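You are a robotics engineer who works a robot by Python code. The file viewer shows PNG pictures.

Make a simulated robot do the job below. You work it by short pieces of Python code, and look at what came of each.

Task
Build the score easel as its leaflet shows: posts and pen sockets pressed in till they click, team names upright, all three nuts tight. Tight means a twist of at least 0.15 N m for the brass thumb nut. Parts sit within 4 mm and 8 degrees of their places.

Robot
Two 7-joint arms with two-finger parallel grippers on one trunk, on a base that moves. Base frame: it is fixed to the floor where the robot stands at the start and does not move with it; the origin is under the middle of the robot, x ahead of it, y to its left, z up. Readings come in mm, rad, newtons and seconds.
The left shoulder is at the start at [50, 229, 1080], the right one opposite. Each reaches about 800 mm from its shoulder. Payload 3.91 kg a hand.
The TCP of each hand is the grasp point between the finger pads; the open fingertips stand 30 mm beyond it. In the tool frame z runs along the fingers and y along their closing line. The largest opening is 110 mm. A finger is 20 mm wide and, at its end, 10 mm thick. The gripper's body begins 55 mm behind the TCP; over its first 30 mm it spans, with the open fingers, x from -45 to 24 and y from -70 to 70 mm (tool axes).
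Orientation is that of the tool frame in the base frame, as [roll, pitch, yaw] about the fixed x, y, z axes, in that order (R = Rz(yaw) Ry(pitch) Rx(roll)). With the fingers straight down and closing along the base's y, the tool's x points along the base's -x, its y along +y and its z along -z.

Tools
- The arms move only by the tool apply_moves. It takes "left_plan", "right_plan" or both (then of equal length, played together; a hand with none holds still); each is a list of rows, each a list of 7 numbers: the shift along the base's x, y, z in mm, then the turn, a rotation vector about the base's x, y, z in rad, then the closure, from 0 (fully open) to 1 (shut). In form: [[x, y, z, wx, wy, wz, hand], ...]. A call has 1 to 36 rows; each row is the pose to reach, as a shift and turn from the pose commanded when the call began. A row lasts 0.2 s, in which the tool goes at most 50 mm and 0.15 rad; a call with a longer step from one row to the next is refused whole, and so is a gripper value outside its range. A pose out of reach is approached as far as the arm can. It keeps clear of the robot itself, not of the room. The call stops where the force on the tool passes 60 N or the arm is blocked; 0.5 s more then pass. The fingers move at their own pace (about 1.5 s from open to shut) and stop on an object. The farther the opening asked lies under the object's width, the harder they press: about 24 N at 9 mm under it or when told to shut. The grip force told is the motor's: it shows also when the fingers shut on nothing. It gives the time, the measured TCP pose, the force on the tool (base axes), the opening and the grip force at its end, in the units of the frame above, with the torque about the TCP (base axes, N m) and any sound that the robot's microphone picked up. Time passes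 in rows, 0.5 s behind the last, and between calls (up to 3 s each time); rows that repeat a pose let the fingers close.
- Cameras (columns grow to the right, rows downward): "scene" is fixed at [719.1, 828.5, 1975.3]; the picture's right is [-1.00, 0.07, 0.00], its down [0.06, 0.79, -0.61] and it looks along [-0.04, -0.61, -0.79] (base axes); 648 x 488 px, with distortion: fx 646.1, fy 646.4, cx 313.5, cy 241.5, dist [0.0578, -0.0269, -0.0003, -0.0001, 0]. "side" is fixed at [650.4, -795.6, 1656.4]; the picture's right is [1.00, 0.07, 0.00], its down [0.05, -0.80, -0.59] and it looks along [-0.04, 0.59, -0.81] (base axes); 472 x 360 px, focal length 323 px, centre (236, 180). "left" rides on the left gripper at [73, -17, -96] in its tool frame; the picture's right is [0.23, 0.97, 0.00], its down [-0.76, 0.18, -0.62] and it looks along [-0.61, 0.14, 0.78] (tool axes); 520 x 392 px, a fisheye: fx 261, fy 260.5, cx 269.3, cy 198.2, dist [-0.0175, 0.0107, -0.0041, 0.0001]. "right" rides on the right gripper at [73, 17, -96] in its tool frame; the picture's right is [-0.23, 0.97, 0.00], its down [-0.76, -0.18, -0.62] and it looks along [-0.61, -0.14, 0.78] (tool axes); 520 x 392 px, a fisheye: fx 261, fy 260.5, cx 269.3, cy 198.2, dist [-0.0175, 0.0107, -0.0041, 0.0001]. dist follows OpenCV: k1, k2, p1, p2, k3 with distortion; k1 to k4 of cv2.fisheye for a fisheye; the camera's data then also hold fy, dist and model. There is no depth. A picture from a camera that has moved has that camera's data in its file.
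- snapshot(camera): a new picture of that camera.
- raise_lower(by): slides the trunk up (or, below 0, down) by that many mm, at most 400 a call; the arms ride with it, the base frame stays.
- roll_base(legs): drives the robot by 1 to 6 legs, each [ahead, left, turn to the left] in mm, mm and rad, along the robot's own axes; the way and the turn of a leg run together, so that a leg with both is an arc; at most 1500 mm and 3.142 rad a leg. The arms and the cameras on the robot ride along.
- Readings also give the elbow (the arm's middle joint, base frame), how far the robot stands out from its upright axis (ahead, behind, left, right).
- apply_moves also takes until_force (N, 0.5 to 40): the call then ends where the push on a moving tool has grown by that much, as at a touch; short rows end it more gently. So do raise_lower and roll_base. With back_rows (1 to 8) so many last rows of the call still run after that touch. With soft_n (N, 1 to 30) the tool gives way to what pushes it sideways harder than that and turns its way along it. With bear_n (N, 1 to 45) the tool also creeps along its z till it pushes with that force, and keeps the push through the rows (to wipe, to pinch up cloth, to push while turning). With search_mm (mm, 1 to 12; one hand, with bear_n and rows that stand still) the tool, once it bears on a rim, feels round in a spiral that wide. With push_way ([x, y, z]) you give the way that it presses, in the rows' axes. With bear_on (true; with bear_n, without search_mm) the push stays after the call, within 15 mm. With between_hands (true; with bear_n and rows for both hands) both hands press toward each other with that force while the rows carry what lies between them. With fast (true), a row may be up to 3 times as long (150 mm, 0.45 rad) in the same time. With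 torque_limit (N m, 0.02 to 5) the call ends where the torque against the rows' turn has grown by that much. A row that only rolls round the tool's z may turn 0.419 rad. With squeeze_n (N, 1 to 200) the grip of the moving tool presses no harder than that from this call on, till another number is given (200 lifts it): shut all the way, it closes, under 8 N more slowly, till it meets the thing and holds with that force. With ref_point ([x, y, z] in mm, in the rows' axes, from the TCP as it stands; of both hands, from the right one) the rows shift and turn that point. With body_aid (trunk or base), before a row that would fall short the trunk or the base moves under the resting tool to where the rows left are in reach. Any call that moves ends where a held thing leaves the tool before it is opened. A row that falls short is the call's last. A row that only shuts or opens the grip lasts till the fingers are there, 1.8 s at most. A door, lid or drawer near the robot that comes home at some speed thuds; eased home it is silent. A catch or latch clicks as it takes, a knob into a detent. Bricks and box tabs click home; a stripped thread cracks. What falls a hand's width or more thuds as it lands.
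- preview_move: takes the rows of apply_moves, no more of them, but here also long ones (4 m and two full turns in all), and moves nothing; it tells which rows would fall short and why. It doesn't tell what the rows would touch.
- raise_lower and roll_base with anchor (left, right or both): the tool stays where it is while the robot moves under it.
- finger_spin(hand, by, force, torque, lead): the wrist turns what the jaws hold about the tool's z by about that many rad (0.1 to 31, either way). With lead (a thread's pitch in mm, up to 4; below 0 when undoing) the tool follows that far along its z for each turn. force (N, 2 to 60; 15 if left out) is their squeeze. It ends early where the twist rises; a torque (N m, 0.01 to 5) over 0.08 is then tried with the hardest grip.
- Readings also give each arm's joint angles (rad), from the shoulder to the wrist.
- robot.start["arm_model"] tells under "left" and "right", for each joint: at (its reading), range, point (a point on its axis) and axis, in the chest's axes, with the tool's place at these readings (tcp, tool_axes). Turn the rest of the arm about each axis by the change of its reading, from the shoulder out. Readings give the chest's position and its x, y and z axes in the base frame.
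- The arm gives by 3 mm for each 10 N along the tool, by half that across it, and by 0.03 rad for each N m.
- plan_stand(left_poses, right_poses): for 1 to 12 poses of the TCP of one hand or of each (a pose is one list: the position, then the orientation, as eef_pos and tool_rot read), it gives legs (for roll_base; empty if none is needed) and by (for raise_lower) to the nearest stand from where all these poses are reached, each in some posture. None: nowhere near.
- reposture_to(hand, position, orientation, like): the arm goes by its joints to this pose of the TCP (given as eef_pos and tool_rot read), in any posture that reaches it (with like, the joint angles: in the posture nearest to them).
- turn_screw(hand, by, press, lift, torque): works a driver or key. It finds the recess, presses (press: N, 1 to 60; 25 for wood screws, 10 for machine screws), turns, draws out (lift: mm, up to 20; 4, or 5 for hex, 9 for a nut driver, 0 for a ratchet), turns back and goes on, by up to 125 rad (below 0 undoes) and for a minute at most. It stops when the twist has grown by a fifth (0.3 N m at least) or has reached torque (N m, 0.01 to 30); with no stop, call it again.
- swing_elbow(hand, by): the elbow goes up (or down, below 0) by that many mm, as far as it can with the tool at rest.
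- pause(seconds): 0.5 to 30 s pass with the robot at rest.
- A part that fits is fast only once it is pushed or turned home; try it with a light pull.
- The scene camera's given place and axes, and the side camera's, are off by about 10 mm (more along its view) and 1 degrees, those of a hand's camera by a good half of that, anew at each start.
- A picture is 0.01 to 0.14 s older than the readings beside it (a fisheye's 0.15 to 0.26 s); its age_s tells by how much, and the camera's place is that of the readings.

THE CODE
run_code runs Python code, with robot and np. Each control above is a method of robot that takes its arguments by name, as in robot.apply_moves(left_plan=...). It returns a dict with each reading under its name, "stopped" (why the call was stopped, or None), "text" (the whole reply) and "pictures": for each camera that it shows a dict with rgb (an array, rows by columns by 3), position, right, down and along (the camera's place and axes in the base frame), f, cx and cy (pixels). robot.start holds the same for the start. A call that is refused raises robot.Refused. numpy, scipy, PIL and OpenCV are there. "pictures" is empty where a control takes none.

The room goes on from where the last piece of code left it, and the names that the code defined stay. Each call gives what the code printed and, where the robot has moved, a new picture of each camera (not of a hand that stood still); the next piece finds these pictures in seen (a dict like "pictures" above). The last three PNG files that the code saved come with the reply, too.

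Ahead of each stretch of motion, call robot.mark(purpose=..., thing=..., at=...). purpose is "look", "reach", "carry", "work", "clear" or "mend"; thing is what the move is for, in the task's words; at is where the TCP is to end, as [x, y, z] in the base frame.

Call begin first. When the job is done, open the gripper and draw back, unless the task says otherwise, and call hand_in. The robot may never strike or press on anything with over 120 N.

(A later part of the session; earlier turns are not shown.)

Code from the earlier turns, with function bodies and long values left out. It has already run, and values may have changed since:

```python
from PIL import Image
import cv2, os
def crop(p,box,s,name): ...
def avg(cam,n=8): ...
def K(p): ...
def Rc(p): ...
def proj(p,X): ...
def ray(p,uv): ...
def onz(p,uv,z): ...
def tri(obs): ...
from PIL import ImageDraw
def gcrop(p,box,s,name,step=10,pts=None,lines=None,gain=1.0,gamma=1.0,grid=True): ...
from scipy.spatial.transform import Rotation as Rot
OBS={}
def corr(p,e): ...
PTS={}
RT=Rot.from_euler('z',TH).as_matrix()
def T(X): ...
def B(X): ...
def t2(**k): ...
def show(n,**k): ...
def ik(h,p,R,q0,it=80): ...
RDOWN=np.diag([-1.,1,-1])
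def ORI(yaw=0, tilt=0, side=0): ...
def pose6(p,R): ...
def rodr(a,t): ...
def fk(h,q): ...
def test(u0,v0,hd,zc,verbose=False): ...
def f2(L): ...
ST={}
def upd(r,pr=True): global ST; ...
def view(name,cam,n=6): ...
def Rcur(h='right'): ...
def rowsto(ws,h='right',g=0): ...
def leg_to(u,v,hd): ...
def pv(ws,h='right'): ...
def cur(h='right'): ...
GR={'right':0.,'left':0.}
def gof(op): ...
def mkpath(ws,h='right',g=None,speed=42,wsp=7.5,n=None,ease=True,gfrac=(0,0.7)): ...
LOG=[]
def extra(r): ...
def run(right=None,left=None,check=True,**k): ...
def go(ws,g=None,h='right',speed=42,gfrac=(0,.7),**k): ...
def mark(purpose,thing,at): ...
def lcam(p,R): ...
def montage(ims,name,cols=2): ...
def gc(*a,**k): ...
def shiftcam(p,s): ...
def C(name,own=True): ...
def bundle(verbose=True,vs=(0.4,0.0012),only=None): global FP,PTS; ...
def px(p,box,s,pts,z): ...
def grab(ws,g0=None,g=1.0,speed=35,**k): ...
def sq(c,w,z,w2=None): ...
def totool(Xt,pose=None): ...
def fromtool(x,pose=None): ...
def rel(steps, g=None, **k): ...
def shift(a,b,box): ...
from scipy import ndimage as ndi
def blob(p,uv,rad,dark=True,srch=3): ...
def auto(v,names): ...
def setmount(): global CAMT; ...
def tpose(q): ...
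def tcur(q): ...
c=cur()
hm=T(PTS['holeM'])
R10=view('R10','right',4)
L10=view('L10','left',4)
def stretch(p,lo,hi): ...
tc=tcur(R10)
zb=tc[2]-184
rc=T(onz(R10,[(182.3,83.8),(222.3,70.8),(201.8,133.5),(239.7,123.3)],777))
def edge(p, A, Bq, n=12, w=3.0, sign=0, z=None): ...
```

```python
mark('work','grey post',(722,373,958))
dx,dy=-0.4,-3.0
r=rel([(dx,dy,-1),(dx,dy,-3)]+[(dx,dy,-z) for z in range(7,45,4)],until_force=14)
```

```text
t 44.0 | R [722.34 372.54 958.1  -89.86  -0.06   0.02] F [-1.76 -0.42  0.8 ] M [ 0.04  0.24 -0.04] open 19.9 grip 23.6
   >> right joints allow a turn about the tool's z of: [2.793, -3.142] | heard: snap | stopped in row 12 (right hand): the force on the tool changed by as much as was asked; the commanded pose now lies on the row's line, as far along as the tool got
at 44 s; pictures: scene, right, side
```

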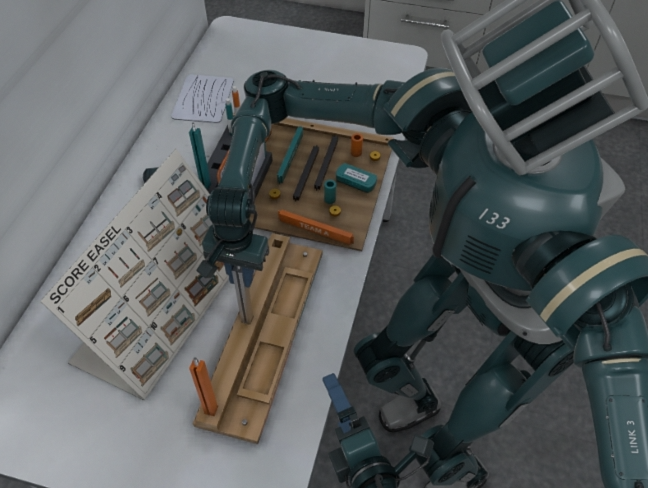

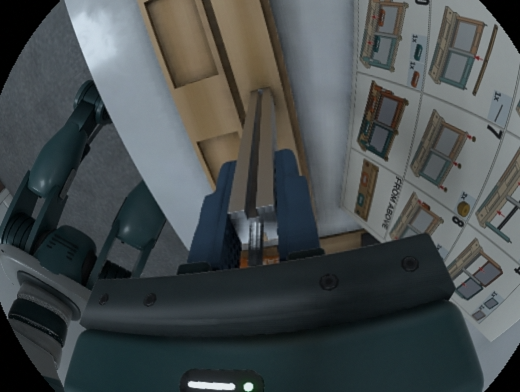

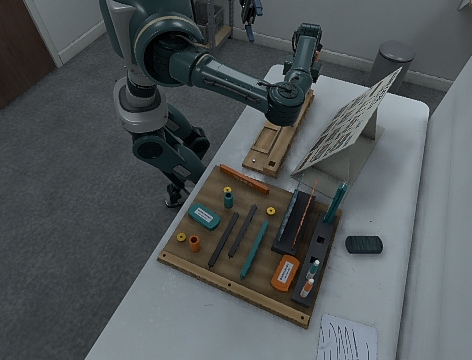

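```python
R11=view('R11','right',8)
r=rel([(0,0,z) for z in (1.5,3,4)],until_force=3.5)
TL,TR,BR=[np.array(a) for a in ([1144.4,173.3,1019.5],[933.3,-190.2,1018.1],[803.6,-112.7,757.2])]
def rect(p,x0,x1,y0,y1,W,name=None):
    H_=int(W*(y1-y0)*297/((x1-x0)*420)); a,b=np.meshgrid(np.linspace(x0,x1,W),np.linspace(y0,y1,H_))
    X=TL+a.reshape(-1,1)*(TR-TL)+b.reshape(-1,1)*(BR-TR); uv=proj(p,X).astype(np.float32).reshape(H_,W,2)
    w=cv2.remap(p['f32'],uv[...,0],uv[...,1],cv2.INTER_LANCZOS4); w=w+.8*(w-cv2.GaussianBlur(w,(0,0),6))
    im=Image.fromarray(np.clip(w*1.8,0,255).astype(np.uint8)); 
    if name: im.save(name)
    return im
rect(R11,.25,1.03,.35,1.02,1500,'a.png')
```

```text
t 45.1 | R [722.12 372.56 958.1  -89.98  -0.06   0.09] F [-0.9   0.42 -0.3 ] M [0.02 0.24 0.01] open 19.9 grip 24.3
   >> right joints allow a turn about the tool's z of: [2.793, -3.142] | stopped in row 3 (right hand): the force on the tool changed by as much as was asked; the commanded pose now lies on the row's line, as far along as the tool got
at 45 s; pictures: scene, side, a.png
```

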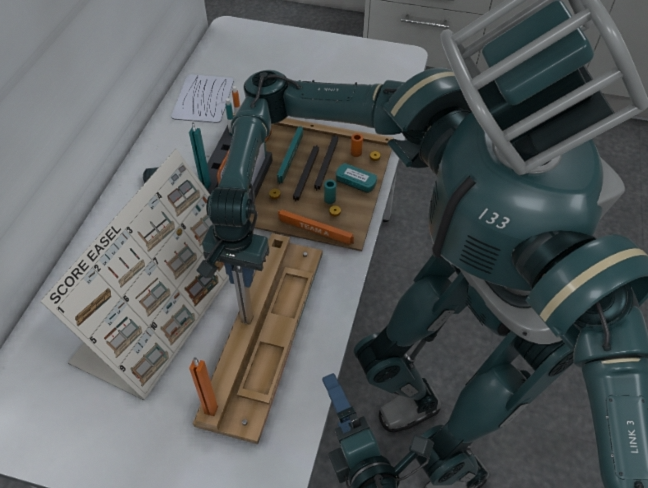

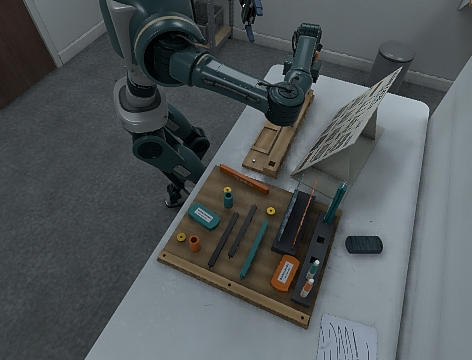

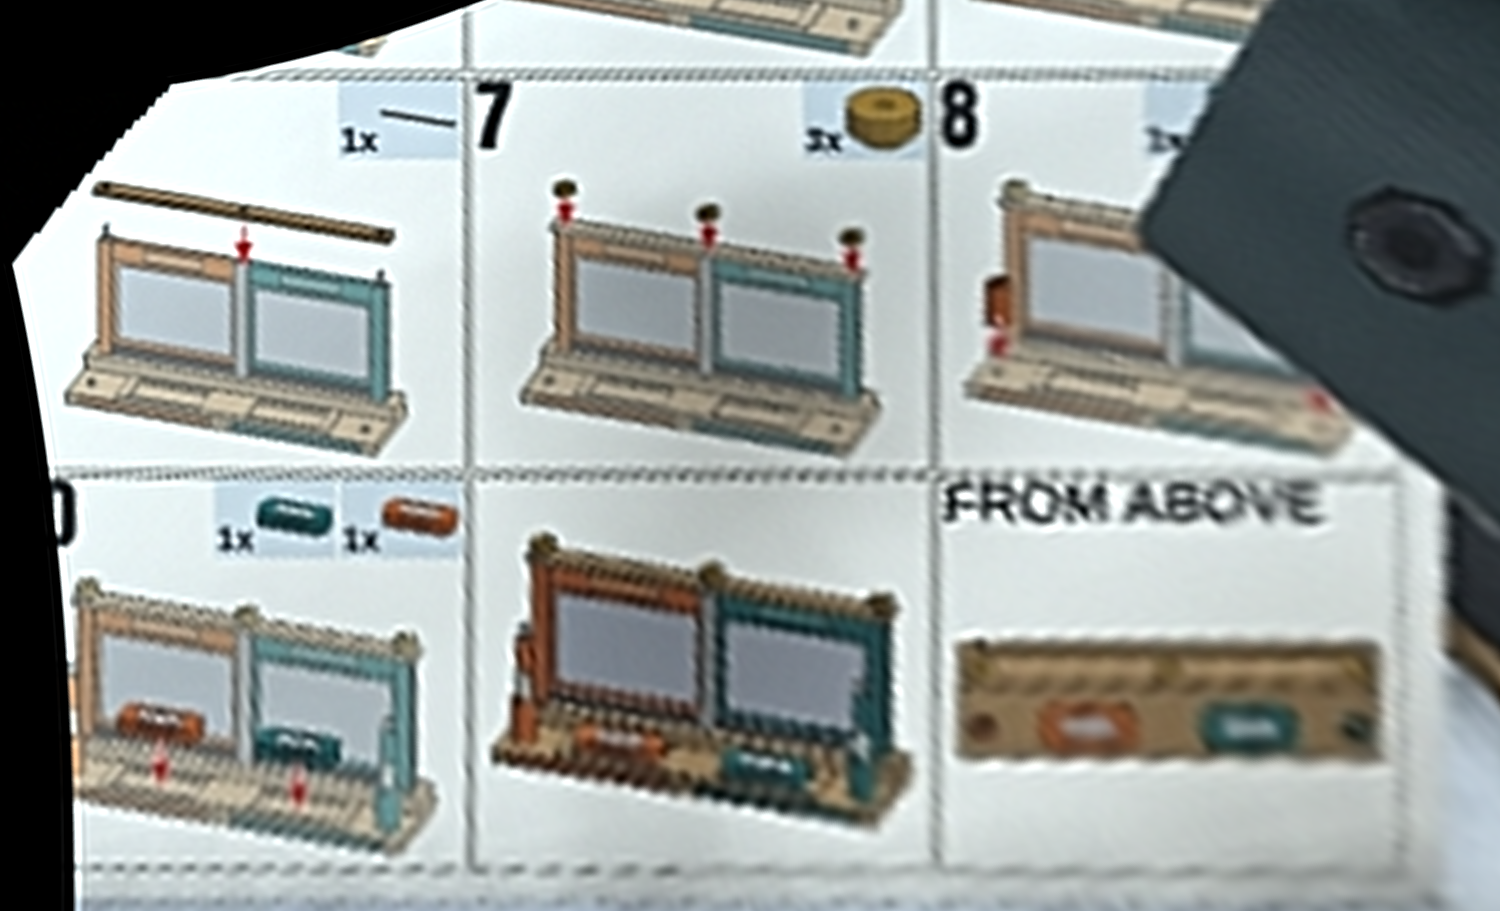

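```python
def release(op=40,dz=0): return run([[0,0,dz,0,0,0,gof(op)]])
c=cur()
mark('clear','grey post',(c[0],c[1],1030))
release(40)
mark('reach','teal post',(951.2,30.6,950))
r=go([(c[0],c[1],1020,-90),(740,320,1055,-90),(850,90,1060,-90),(945,32,1045,-90),(951.2,30.6,1022,-90)],g=gof(50))
R12=view('R12','right',3); print(tcur(R12))
gcrop(R12,(200,60,330,230),6,'a.png',gamma=.75,pts=np.array(list(PTS.values())))
s=blob(R12,proj(R12,PTS['studT'])[0],4,dark=False,srch=5); print(s,T(onz(R12,[s],985.3)))
```

```text
t 45.6 | R [722.98 373.41 958.   -89.98  -0.06   0.09] F [0.12 0.26 0.  ] M [-0.01 -0.    0.01] open 39.8 grip 0.1
   >> right joints allow a turn about the tool's z of: [2.793, -3.142]
t 49.0 | R [ 949.09   27.19 1022.4   -89.86    0.23    0.15] F [-0.37 -0.45 -0.1 ] M [ 0.02  0.02 -0.02] open 49.9 grip 0.0
   >> right joints allow a turn about the tool's z of: [4.014, -1.92]
[ 948.05   26.87 1022.87  -89.95    0.14    0.08]
(263.169946332737, 155.4561717352415) [[951.07  30.85 985.3 ]]
at 49 s; pictures: scene, right, side, a.png
```

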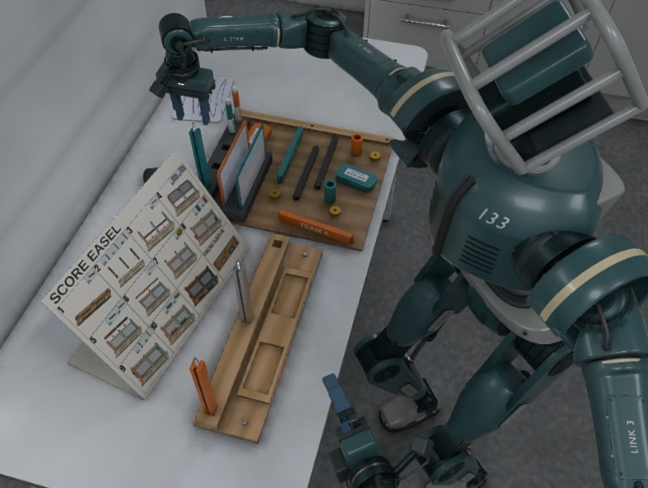

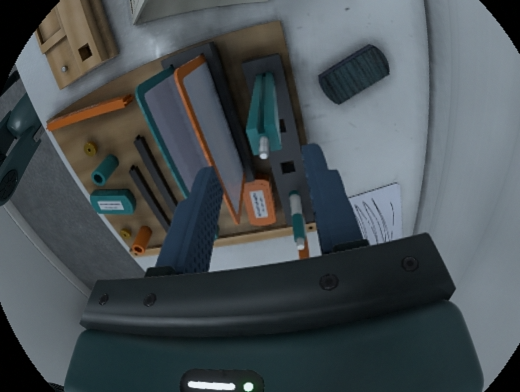

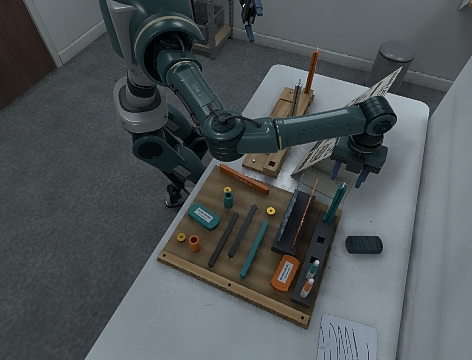

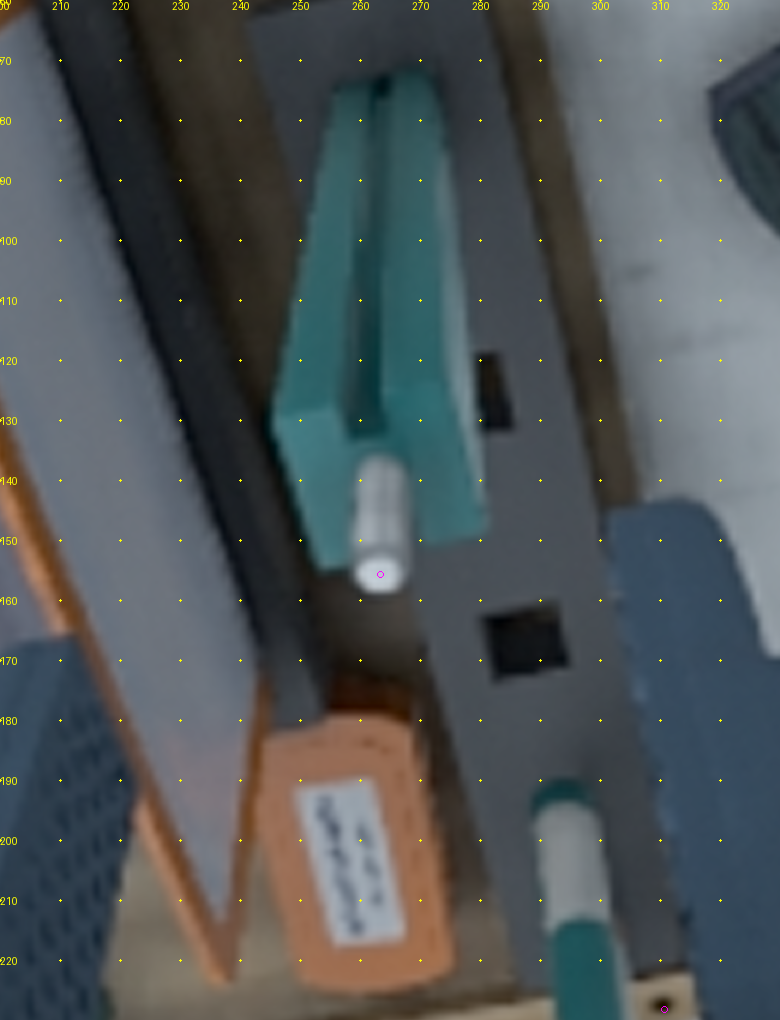

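```python
CMD=[B([950.3,29.6,1022.1]),ORI(-89.9,0.1,0.05)]
def cmd():
    y,t,s=Rot.from_matrix(RT.T@CMD[1]@RDOWN.T).as_euler('ZYX',degrees=True); return np.r_[T(CMD[0]),y,-t,s]
_mk=mkpath
def mkpath(ws,h='right',g=None,**k):
    if h!='right': return _mk(ws,h,g,**k)
    global ST
    keep=ST; ST=dict(ST); ST['right_eef_pos']=CMD[0]; ST['right_tool_rot']=Rot.from_matrix(CMD[1]).as_euler('xyz')
    try: return _mk(ws,h,g,**k)
    finally: ST=keep
def run(right=None,left=None,check=True,**k):
    a={}
    if right is not None: a['right_plan']=right
    if left is not None: a['left_plan']=left
    if check:
        t=robot.preview_move(**a)['text']
        if 'short' in t or 'every row' not in t: raise RuntimeError(t)
    r=robot.apply_moves(**a,**k); LOG.append(r); upd(r,False)
    if right is not None:
        GR['right']=right[-1][6]; A=np.array(right); pm=np.array(r['right_eef_pos'])
        if r['stopped'] is None and not any(x in k for x in('bear_n','soft_n','search_mm')):
            CMD[0]=CMD[0]+A[-1,:3]; CMD[1]=Rot.from_rotvec(A[-1,3:6]).as_matrix()@CMD[1]
            if np.linalg.norm(A[-1,:3])>40 and np.linalg.norm(r['right_ft_force'])<2.5:
                CMD[0]=CMD[0]+.12*(pm-CMD[0]); CMD[1]=Rot.from_rotvec(.12*Rot.from_matrix(Rcur()@CMD[1].T).as_rotvec()).as_matrix()@CMD[1]
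        elif r['stopped'] and "row's line" in r['stopped'] and not any(x in k for x in('bear_n','soft_n','search_mm')):
            Z=np.vstack([np.zeros(7),A]); s=np.linspace(0,len(A),2000); D=np.stack([np.interp(s,np.arange(len(Z)),Z[:,i]) for i in range(6)],1)
            i=np.linalg.norm(CMD[0]+D[:,:3]-pm,axis=1).argmin(); CMD[0]=CMD[0]+D[i,:3]; CMD[1]=Rot.from_rotvec(D[i,3:]).as_matrix()@CMD[1]
        else: CMD[0]=pm; CMD[1]=Rcur()
    if left is not None: GR['left']=left[-1][6]
    print('t',r['t'],'| R',cur(),'err',cur()-cmd(),'F',T(r['right_ft_force']),'M',T(r['right_torque']),'open',r['right_opening'],'grip',r['right_gripper_force']); extra(r)
    return r
def extra(r):
    keep=[l for l in r['text'].split('\n') if not l.startswith(('t:','left_','right_','trunk','robot x','stands','chest','stops so','right joints allow','left joints allow'))]
    if keep: print('   >>',' | '.join(keep))
r=grab([(951.2,30.4,1000,-90),(951.2,30.4,950,-90)],g0=gof(44))
R13=view('R13','right',3); print(tcur(R13))
gcrop(R13,(200,60,320,270),4,'a.png',gamma=.75)
```

```text
t 50.9 | R [950.9   29.23 950.1  -89.98  -0.17  -0.03] err [-0.26 -1.03  0.09  0.02 -0.15 -0.03] F [ 0.15  0.16 -0.2 ] M [ 0.03 -0.05  0.  ] open 20.1 grip 24.2
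[951.83  29.84 950.5  -89.96  -0.19  -0.05]
at 51 s; pictures: scene, right, side, a.png
```

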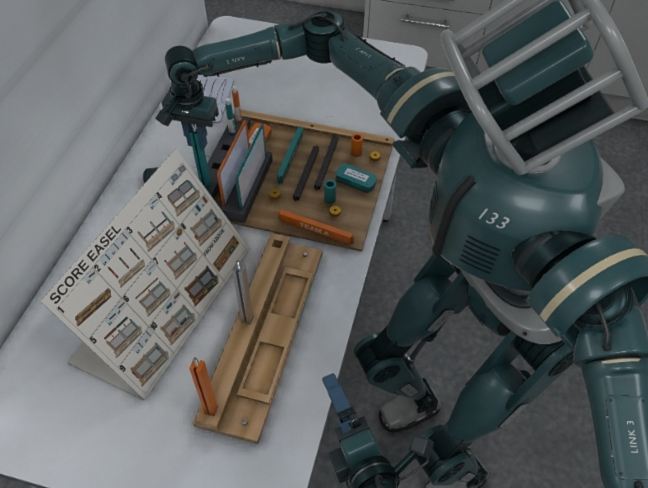

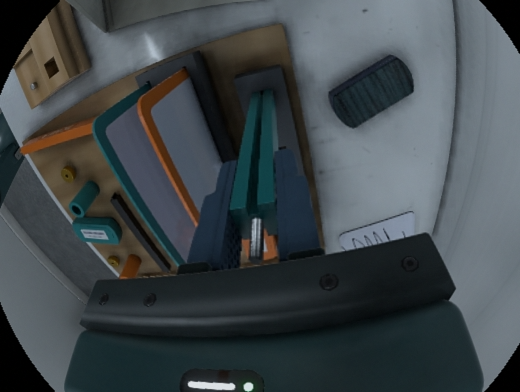

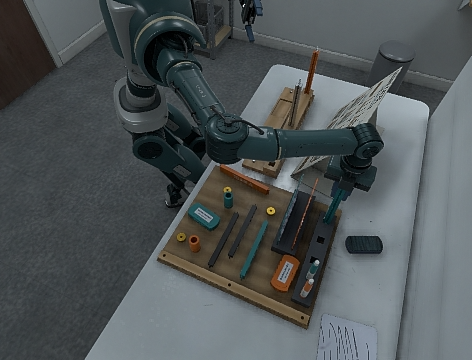

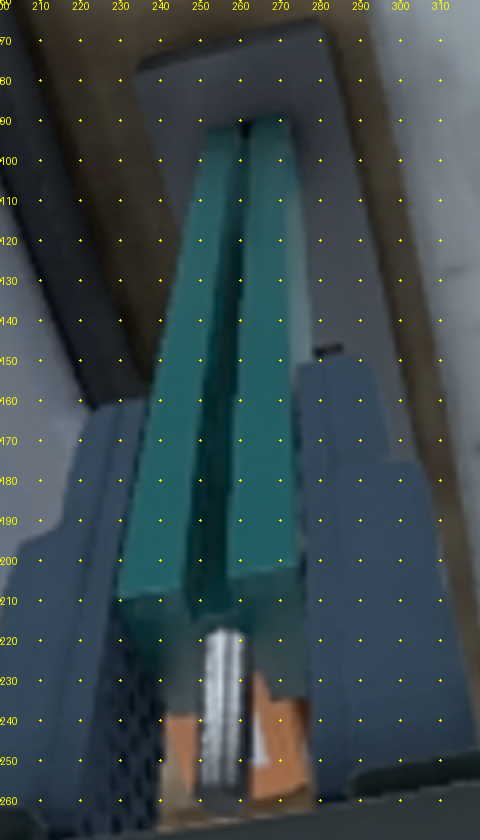

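```python
c=cmd(); hr=T(PTS['holeR'])
mark('carry','teal post',(hr[0],hr[1],962))
r=go([(c[0],c[1],995,-90),(c[0],c[1],1090,-90),(885,42,1124,-90),(790,100,1112,-90),(hr[0]+3,hr[1]-5,1045,-90),(hr[0],hr[1]-.6,1015,-90),(hr[0],hr[1]-.6,992,-90)],speed=40)
R14=view('R14','right',4); L14=view('L14','left',4); print(tcur(R14))
montage([gc(R14,(240,60,290,110),12,gamma=.7,lines=sq(hr,21.4,hr[2])),gc(L14,(280,20,330,70),12,gamma=.75,lines=sq(hr,21.4,hr[2]))],'a.png')
```

```text
t 54.4 | R [721.4  167.37 990.3  -89.98  -0.11   0.21] err [-0.54  1.41 -1.5   0.02 -0.1   0.18] F [-0.33 -0.55 -0.5 ] M [-0.03 -0.01 -0.01] open 20.1 grip 24.4
[722.2  165.03 990.34 -89.96  -0.04   0.12]
at 54 s; pictures: scene, right, side, a.png
```

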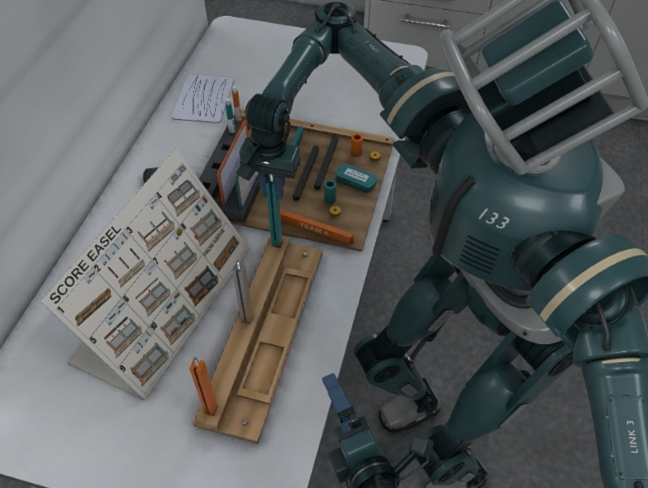

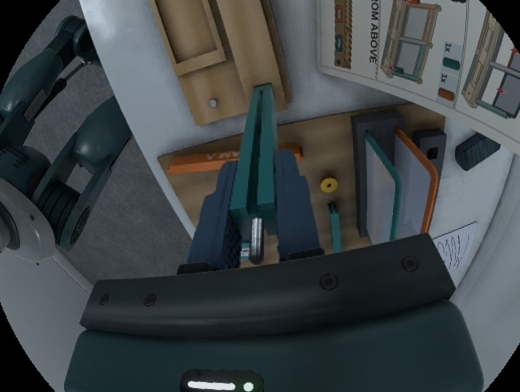

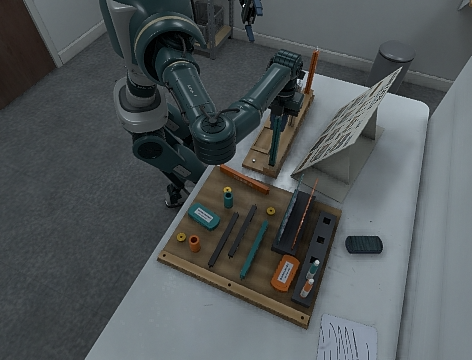

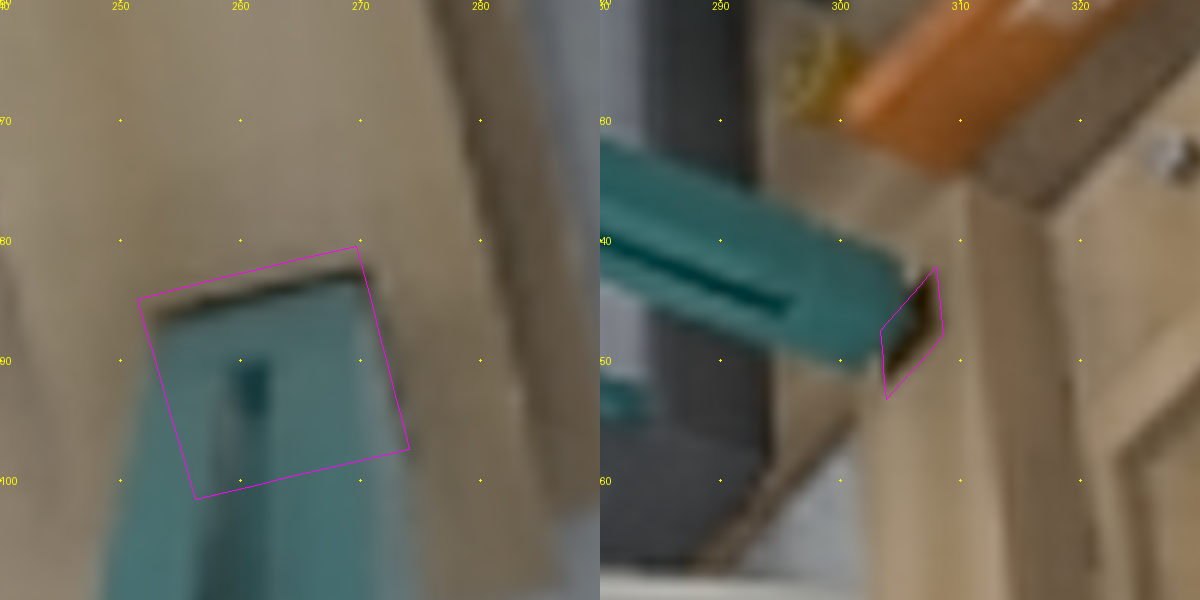

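```python
a=T(onz(R14,[(253,87.3),(269.5,83.3)],tcur(R14)[2]-188.4)).mean(0)-[0,9.5,0]; b=T(onz(R14,[(252.6,86.1),(271,81.8)],hr[2])).mean(0)-[0,10.7,0]
print(a,b); dx,dy=np.clip((b-a)[:2],-3,3)
mark('work','teal post',(b[0],b[1],962))
r=rel([(dx,dy,-1),(dx,dy,-3)]+[(dx,dy,-z) for z in range(7,45,4)],until_force=14)
```

```text
[722.69 166.45 801.94] [722.96 164.58 792.9 ]
t 56.2 | R [723.   165.29 984.5  -90.03  -0.17   0.49] err [ 0.79  1.2  -0.   -0.04 -0.16  0.47] F [ 0.76 -0.04  0.4 ] M [ 0.07 -0.07 -0.03] open 20.1 grip 24.1
   >> stopped in row 7 (right hand): the force on the tool changed by as much as was asked; the commanded pose now lies on the row's line, as far along as the tool got
at 56 s; pictures: scene, right, side
```

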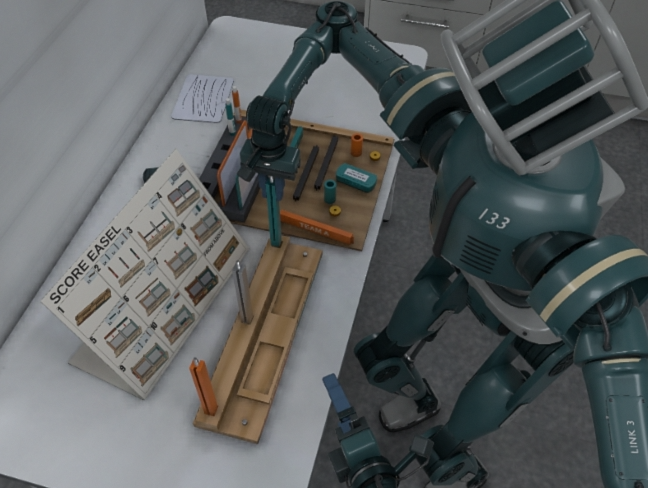

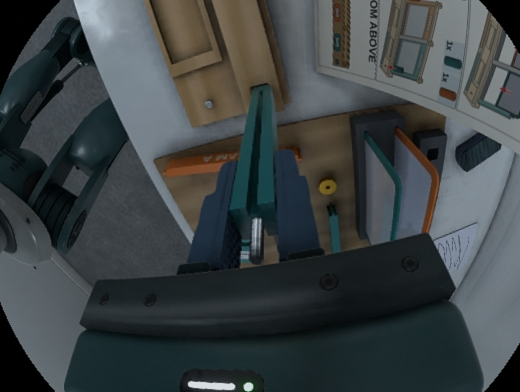

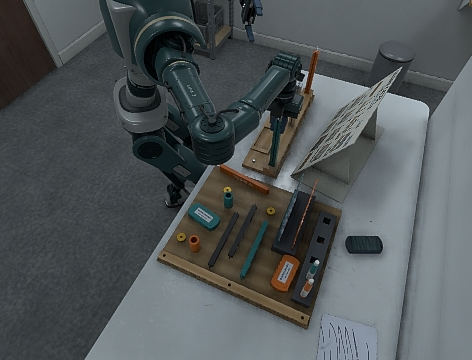

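```python
R15=view('R15','right',4); L15=view('L15','left',4); print(tcur(R15))
montage([gc(R15,(240,65,280,105),15,gamma=.7),gc(L15,(285,25,325,65),15,gamma=.75)],'a.png')
for v in('R14','R15'):
    p=C(v); print(v,[T(onz(p,edge(p,(u,185,hr[2]),(u,240,hr[2]),6,2.5),hr[2]))[:,0].mean() for u in(700,744)], T(onz(p,[blob(p,proj(p,PTS['pegR'])[0],2.5,dark=False)],777)))
```

```text
[722.96 165.26 983.1  -90.06  -0.03   0.63]
R14 [np.float64(700.5755433010985), np.float64(744.6355243118936)] [[656.29 164.48 777.  ]]
R15 [np.float64(699.8347935396605), np.float64(743.9982865970838)] [[655.15 167.47 777.  ]]
at 56 s; pictures: a.png
```

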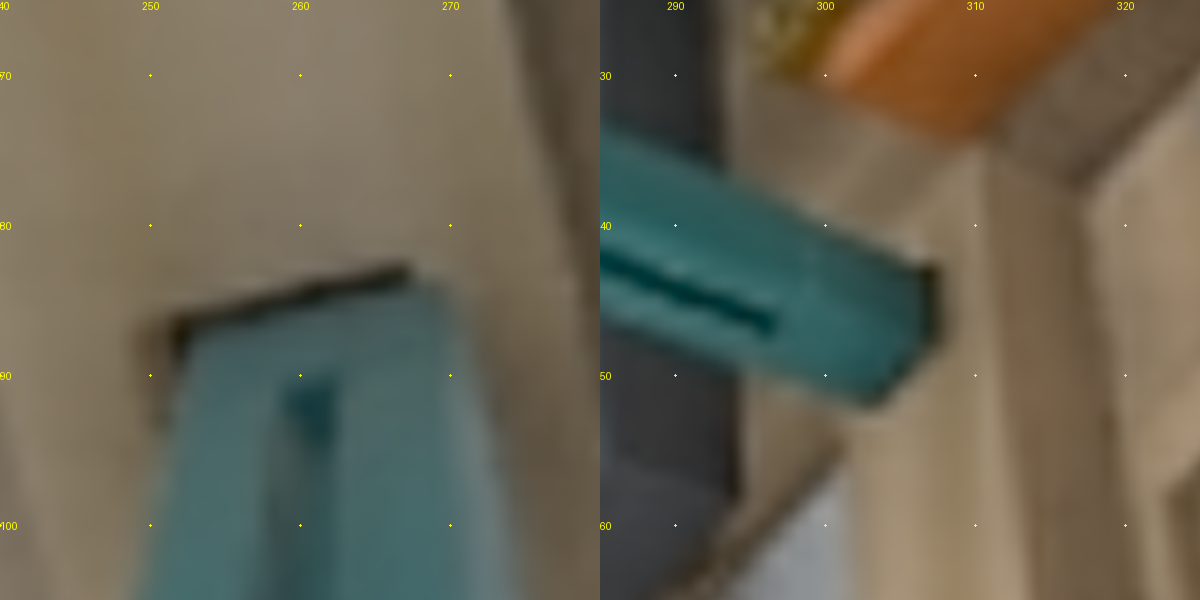

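```python
a=T(onz(R15,[(252.8,87.7),(269.5,83.6)],794)).mean(0)-[0,9.5,0]; b=T(onz(R15,[(249.3,86.2),(267.3,82)],793)).mean(0)-[0,10.7,0]
print(a,b); dx,dy=np.clip((b-a)[:2],-3.2,3)
mark('mend','teal post',(b[0],b[1],962))
r=rel([(dx*.3,dy*.3,1.5),(dx,dy,1.5),(dx,dy,-1)]+[(dx,dy,-z) for z in range(4,38,4)],until_force=14)
```

```text
[724.89 166.12 794.  ] [722.22 167.28 793.  ]
t 59.0 | R [721.22 165.82 962.7  -90.15  -0.17   0.21] err [ 1.67  0.56  0.01 -0.15 -0.16  0.18] F [ 1.01 -1.02  1.4 ] M [ 0.11 -0.02 -0.01] open 20.1 grip 23.9
   >> heard: snap | stopped in row 11 (right hand): the force on the tool changed by as much as was asked; the commanded pose now lies on the row's line, as far along as the tool got
at 59 s; pictures: scene, right, side
```

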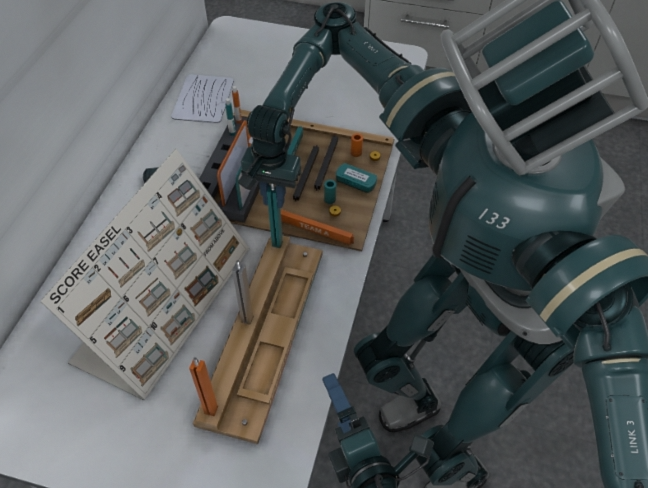

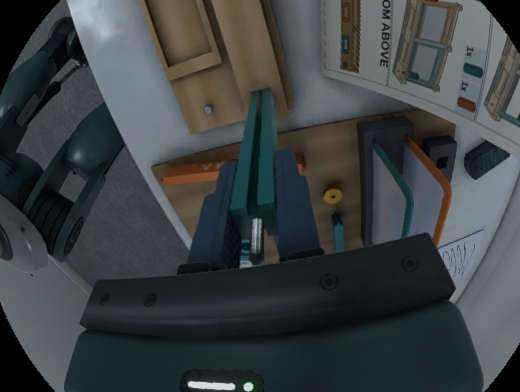

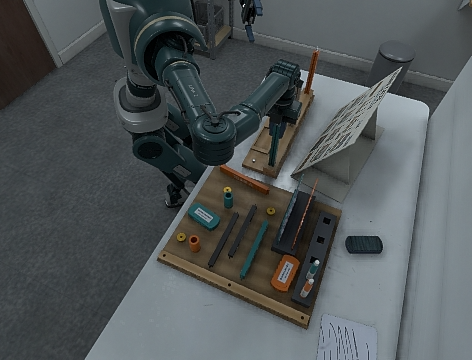

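```python
mark('work','teal post',cmd())
r=rel([(0,0,z) for z in (1.5,3,4)],until_force=3.3)
for r in LOG[::2]: print(T(r['right_eef_pos']),'elbow',T(r['right_elbow']),np.round(r['right_joint angles'],2).tolist(),r['chest position'][2])
auto('R12',['nut1','nut2','sockO','sockT','holeR']); OBS['R12']['studT']=(263.2,155.5)
auto('R9',['nut2','sockO','sockT','cap2','cap1'])
bundle(vs=(0.8,0.002),verbose=False); setmount()
def ortho(p,u0,u1,v0,v1,z,s=4,name=None,gamma=.7,step=20,lines=None):
    # top view on plane z: picture right = -v, up = +u
    W,H_=int((v1-v0)*s),int((u1-u0)*s); vv,uu=np.meshgrid(v1-np.arange(W)/s,u1-np.arange(H_)/s)
    uv=proj(p,B(np.c_[uu.ravel(),vv.ravel(),np.full(uu.size,z)])).astype(np.float32).reshape(H_,W,2)
    w=cv2.remap(p['f32'],uv[...,0],uv[...,1],cv2.INTER_CUBIC); im=Image.fromarray((255*(np.clip(w,0,255)/255)**gamma).astype(np.uint8)); d=ImageDraw.Draw(im)
    for v in range(int(np.ceil(v0/step))*step,int(v1),step):
        d.text(((v1-v)*s-8,0),str(v),fill=(255,255,0))
        for u in range(int(np.ceil(u0/step))*step,int(u1),step): X,Y=(v1-v)*s,(u1-u)*s; d.point([(X,Y),(X+1,Y),(X-1,Y),(X,Y+1),(X,Y-1)],fill=(255,255,0))
    for u in range(int(np.ceil(u0/step))*step,int(u1),step): d.text((0,(u1-u)*s-5),str(u),fill=(255,255,0))
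    if name: im.save(name)
    return im
montage([ortho(C(v),660,810,-260,30,773,4.5) for v in('R1','R12')],'a.png',1)
```

```text
t 59.9 | R [720.97 165.62 962.7  -90.15  -0.17   0.21] err [ 1.43  0.37  0.   -0.15 -0.16  0.18] F [ 3.07  1.22 -3.5 ] M [ 0.12 -0.01 -0.04] open 20.1 grip 23.7
   >> stopped in row 2 (right hand): the force on the tool changed by as much as was asked; the commanded pose now lies on the row's line, as far along as the tool got
[ 954.49  -42.11 1034.  ] elbow [ 667.58 -128.82 1184.3 ] [1.63, 1.55, -1.48, 1.18, -1.63, 1.71, -1.22] 1179.4
[719.97 582.14 992.8 ] elbow [ 683.28  285.34 1178.  ] [1.57, 0.11, -1.54, 0.89, -1.59, 1.59, -0.05] 1180.4
[722.11 583.87 957.9 ] elbow [ 676.34  285.7  1163.6 ] [1.51, 0.1, -1.56, 0.86, -1.62, 1.53, -0.08] 1180.3
[722.43 583.88 957.9 ] elbow [ 682.34  285.   1160.2 ] [1.51, 0.1, -1.56, 0.86, -1.62, 1.53, -0.08] 1179.0
[722.87 583.83 956.1 ] elbow [ 680.51  287.11 1162.5 ] [1.51, 0.1, -1.57, 0.86, -1.62, 1.53, -0.08] 1179.1
[ 951.14 -111.6   945.5 ] elbow [ 655.77 -137.34 1176.7 ] [1.34, 1.61, -1.5, 1.05, -1.48, 1.44, -1.4] 1176.6
[722.34 372.54 958.1 ] elbow [ 749.94   73.8  1136.5 ] [1.38, 0.83, -1.42, 1.84, -1.69, 1.62, 0.16] 1173.8
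[722.98 373.41 958.  ] elbow [ 749.94   73.8  1136.5 ] [1.38, 0.83, -1.42, 1.84, -1.69, 1.62, 0.16] 1173.9
[950.9   29.23 950.1 ] elbow [ 684.94 -107.44 1160.6 ] [1.21, 1.47, -1.27, 1.28, -1.58, 1.49, -1.03] 1173.9
[723.   165.29 984.5 ] elbow [ 667.69 -129.73 1174.8 ] [1.17, 1.57, -1.18, 2.29, -1.59, 1.57, -0.12] 1173.8
[720.97 165.62 962.7 ] elbow [ 666.14 -129.55 1174.5 ] [1.12, 1.56, -1.21, 2.29, -1.63, 1.5, -0.11] 1173.9
R12 nut1 [124.5 234.8] [ 0.54 -0.98]
R12 nut2 [ 88.9 149.7] [ 0.95 -0.33]
R12 sockO [137.6 249.1] [ 0.49 -1.05]
R12 sockT [ 97.7 178.2] [ 0.76 -0.69]
R12 holeR [84.7 51.8] [1.19 0.1 ]
R9 nut2 [ 23.4 101.6] [-0.74  0.71]
R9 sockO [ 78.9 229.8] [-0.66  0.71]
R9 sockT [ 24.5 132.1] [-0.86  0.55]
R9 cap2 [169.8 224.5] [-0.55  0.5 ]
R9 cap1 [ 87.2 239. ] [-0.52  0.67]
at 60 s; pictures: scene, side, a.png
```

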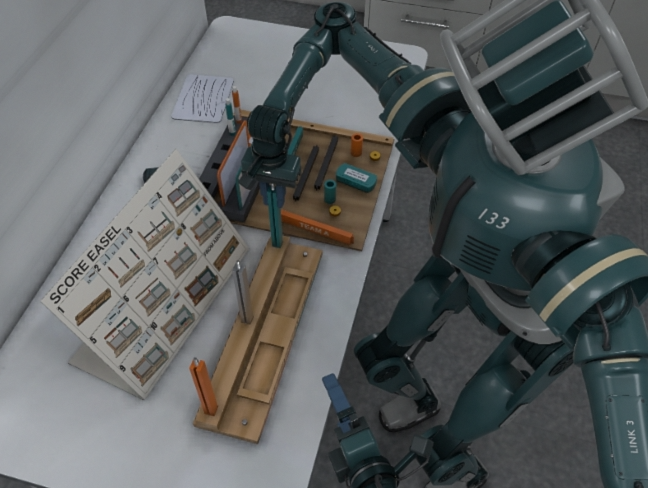

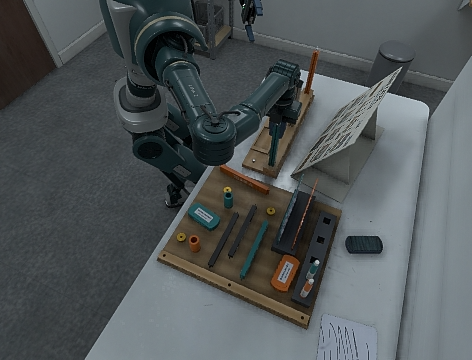

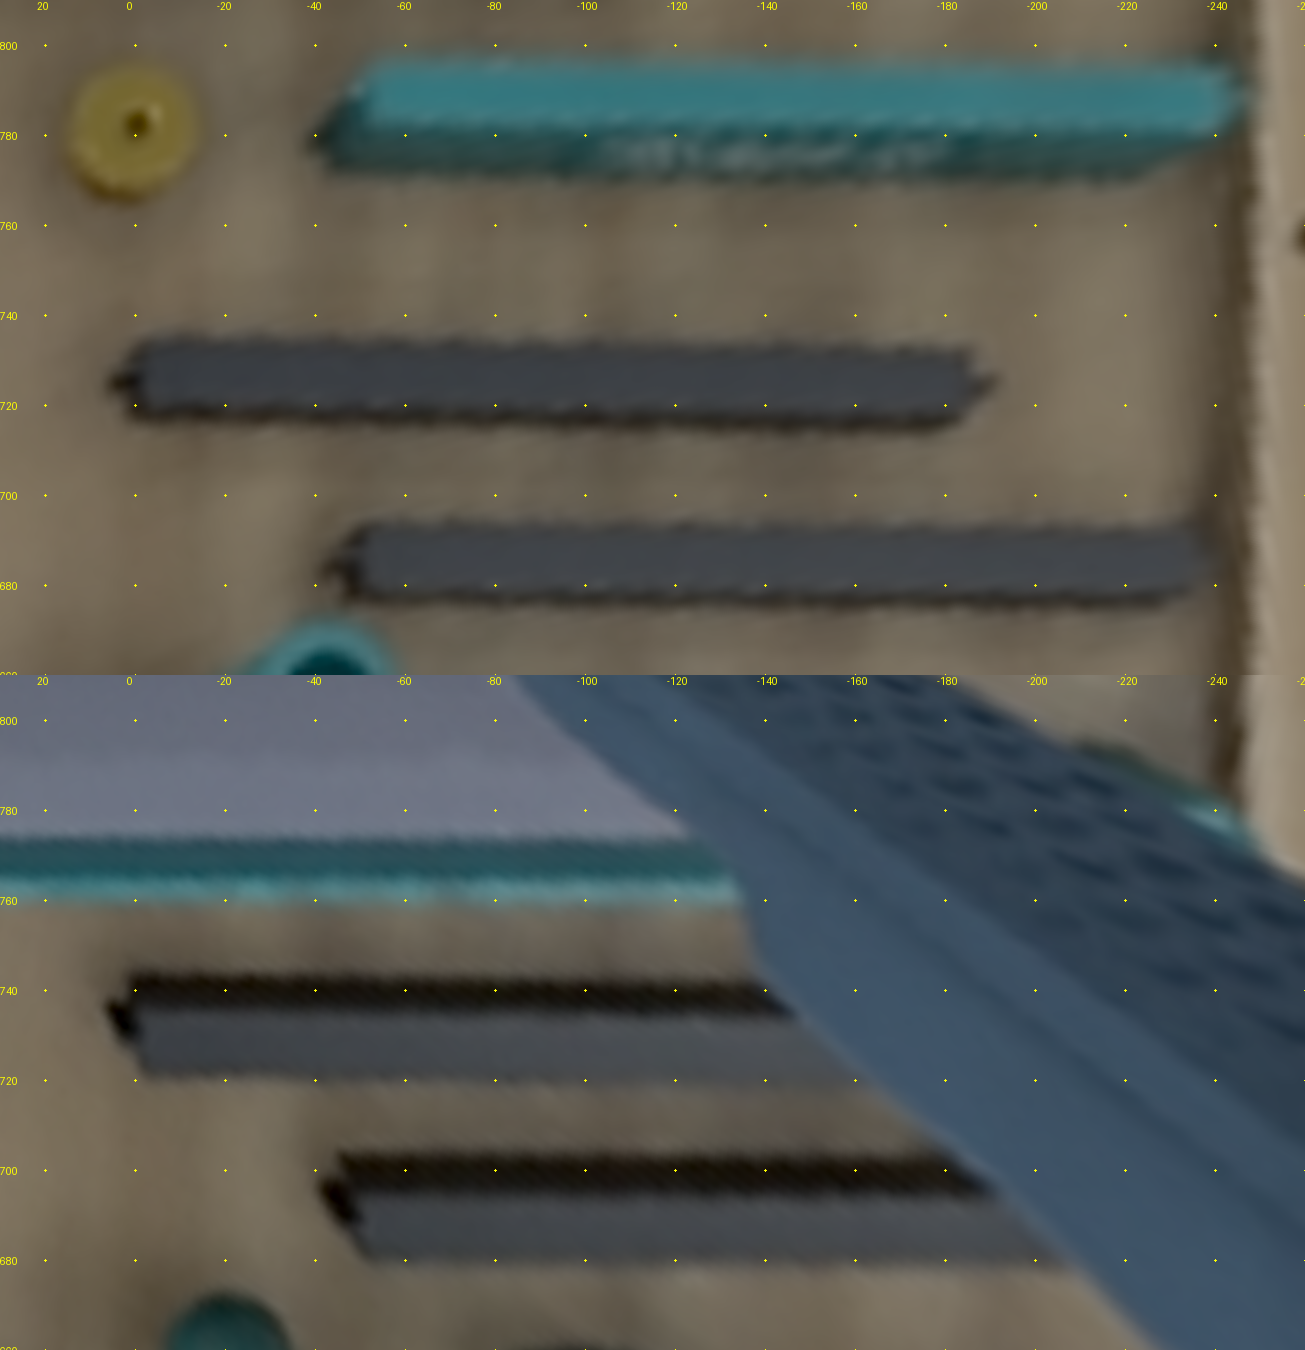

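```python
def onplane(p,uv,n,d):
    r_=ray(p,uv); n=np.array(n,float); t=(d-p['position']@n)/(r_@n); return p['position']+r_*t[:,None]
S=C('S0'); p0=np.array([299.5,-185.7,1126])
for nm,uv,y in [('box tip',(466.8,61),20),('box top',(472,45),20),('box low',(468,66),20),('cube right',(550.5,44),26),('cube low',(543,51.5),26),('cube top',(545,33),26),('ring L',(476,38),0),('ring R',(517,40),0),('body L',(482,75),60),('body R',(513,60),60),('wrist R',(531,3),0),('wrist L',(483,8),0)]:
    X=onplane(S,[uv],(0,1,0),p0[1]+y)[0]-p0; print(nm,RDOWN.T@X)
montage([gc(S,(455,0,565,130),6,gamma=.6),gc(C('L3'),(125,0,225,60),6.5,gamma=.7)],'a.png')
```

```text
box tip [-54.31  20.   -86.06]
box top [ -51.19   20.   -120.69]
box low [-49.87  20.   -74.49]
cube right [  93.08   26.   -116.54]
cube low [  83.61   26.   -101.12]
cube top [  75.99   26.   -140.8 ]
ring L [ -39.25    0.   -120.77]
ring R [  39.66    0.   -110.86]
body L [-34.5  60.  -83.5]
body R [  15.88   60.   -112.57]
wrist R [  45.76    0.   -185.86]
wrist L [ -38.92   -0.   -181.84]
at 60 s; pictures: a.png
```

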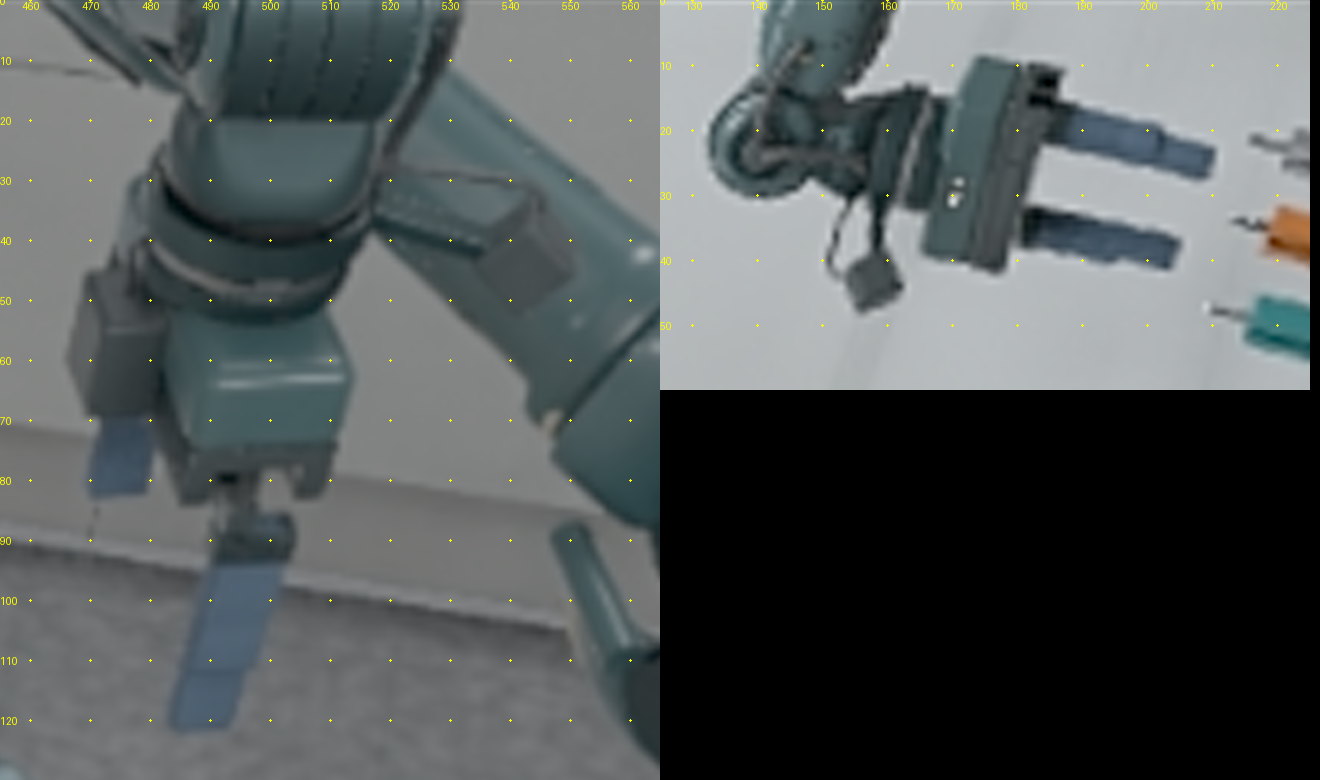

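```python
def trunk(by):
    r=robot.raise_lower(by=by); upd(r,False); LOG.append(r); CMD[0]=CMD[0]+[0,0,by]
    if r['stopped']: CMD[0]=np.array(r['right_eef_pos']); CMD[1]=Rcur()
    print('t',r['t'],'| R',cur(),'err',cur()-cmd(),'chest',r['chest position'],r['trunk travel left (down, up)']); extra(r); return r
c=cmd(); mark('clear','teal post',(c[0],c[1],1042))
release(40)
trunk(80)
mark('reach','black rail',(726.5,-120.5,790))
w=[(724,60,1020,-90),(726,-100,900,-90),(726.5,-120.5,835,-90)]
print(robot.preview_move(right_plan=mkpath(w+[(726.5,-120.5,790,-90)]))['text'])
r=go(w,g=gof(30))
print(r['right_joint angles'],T(r['right_elbow']))
R16=view('R16','right',4); L16=view('L16','left',4); print(tcur(R16))
ortho(R16,660,810,-260,30,771.5,4.5,'a.png')
```

```text
t 60.5 | R [719.92 164.71 963.   -90.15  -0.17   0.21] err [ 0.37 -0.54  0.3  -0.15 -0.16  0.18] F [-0.38 -0.14  0.3 ] M [ 0.01  0.01 -0.03] open 39.7 grip 0.1
t 62.1 | R [ 720.54  165.04 1042.2   -90.15   -0.17    0.21] err [ 1.   -0.21 -0.5  -0.15 -0.16  0.18] chest [312.7, 123.3, 1255.3] [-475.0, 28.0]
every row is in reach
t 64.7 | R [ 727.87 -119.12  833.3   -89.92   -0.      0.26] err [ 1.21  1.21 -1.5   0.07  0.    0.23] F [ 0.29 -0.21  0.1 ] M [0.01 0.01 0.02] open 30.3 grip 0.0
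[0.988, 1.862, -2.066, 1.752, -1.576, 0.503, -0.991] [ 595.28 -181.46 1288.1 ]
[ 728.62 -120.36  834.43  -90.14    0.09    0.05]
at 65 s; pictures: scene, right, left, side, a.png
```

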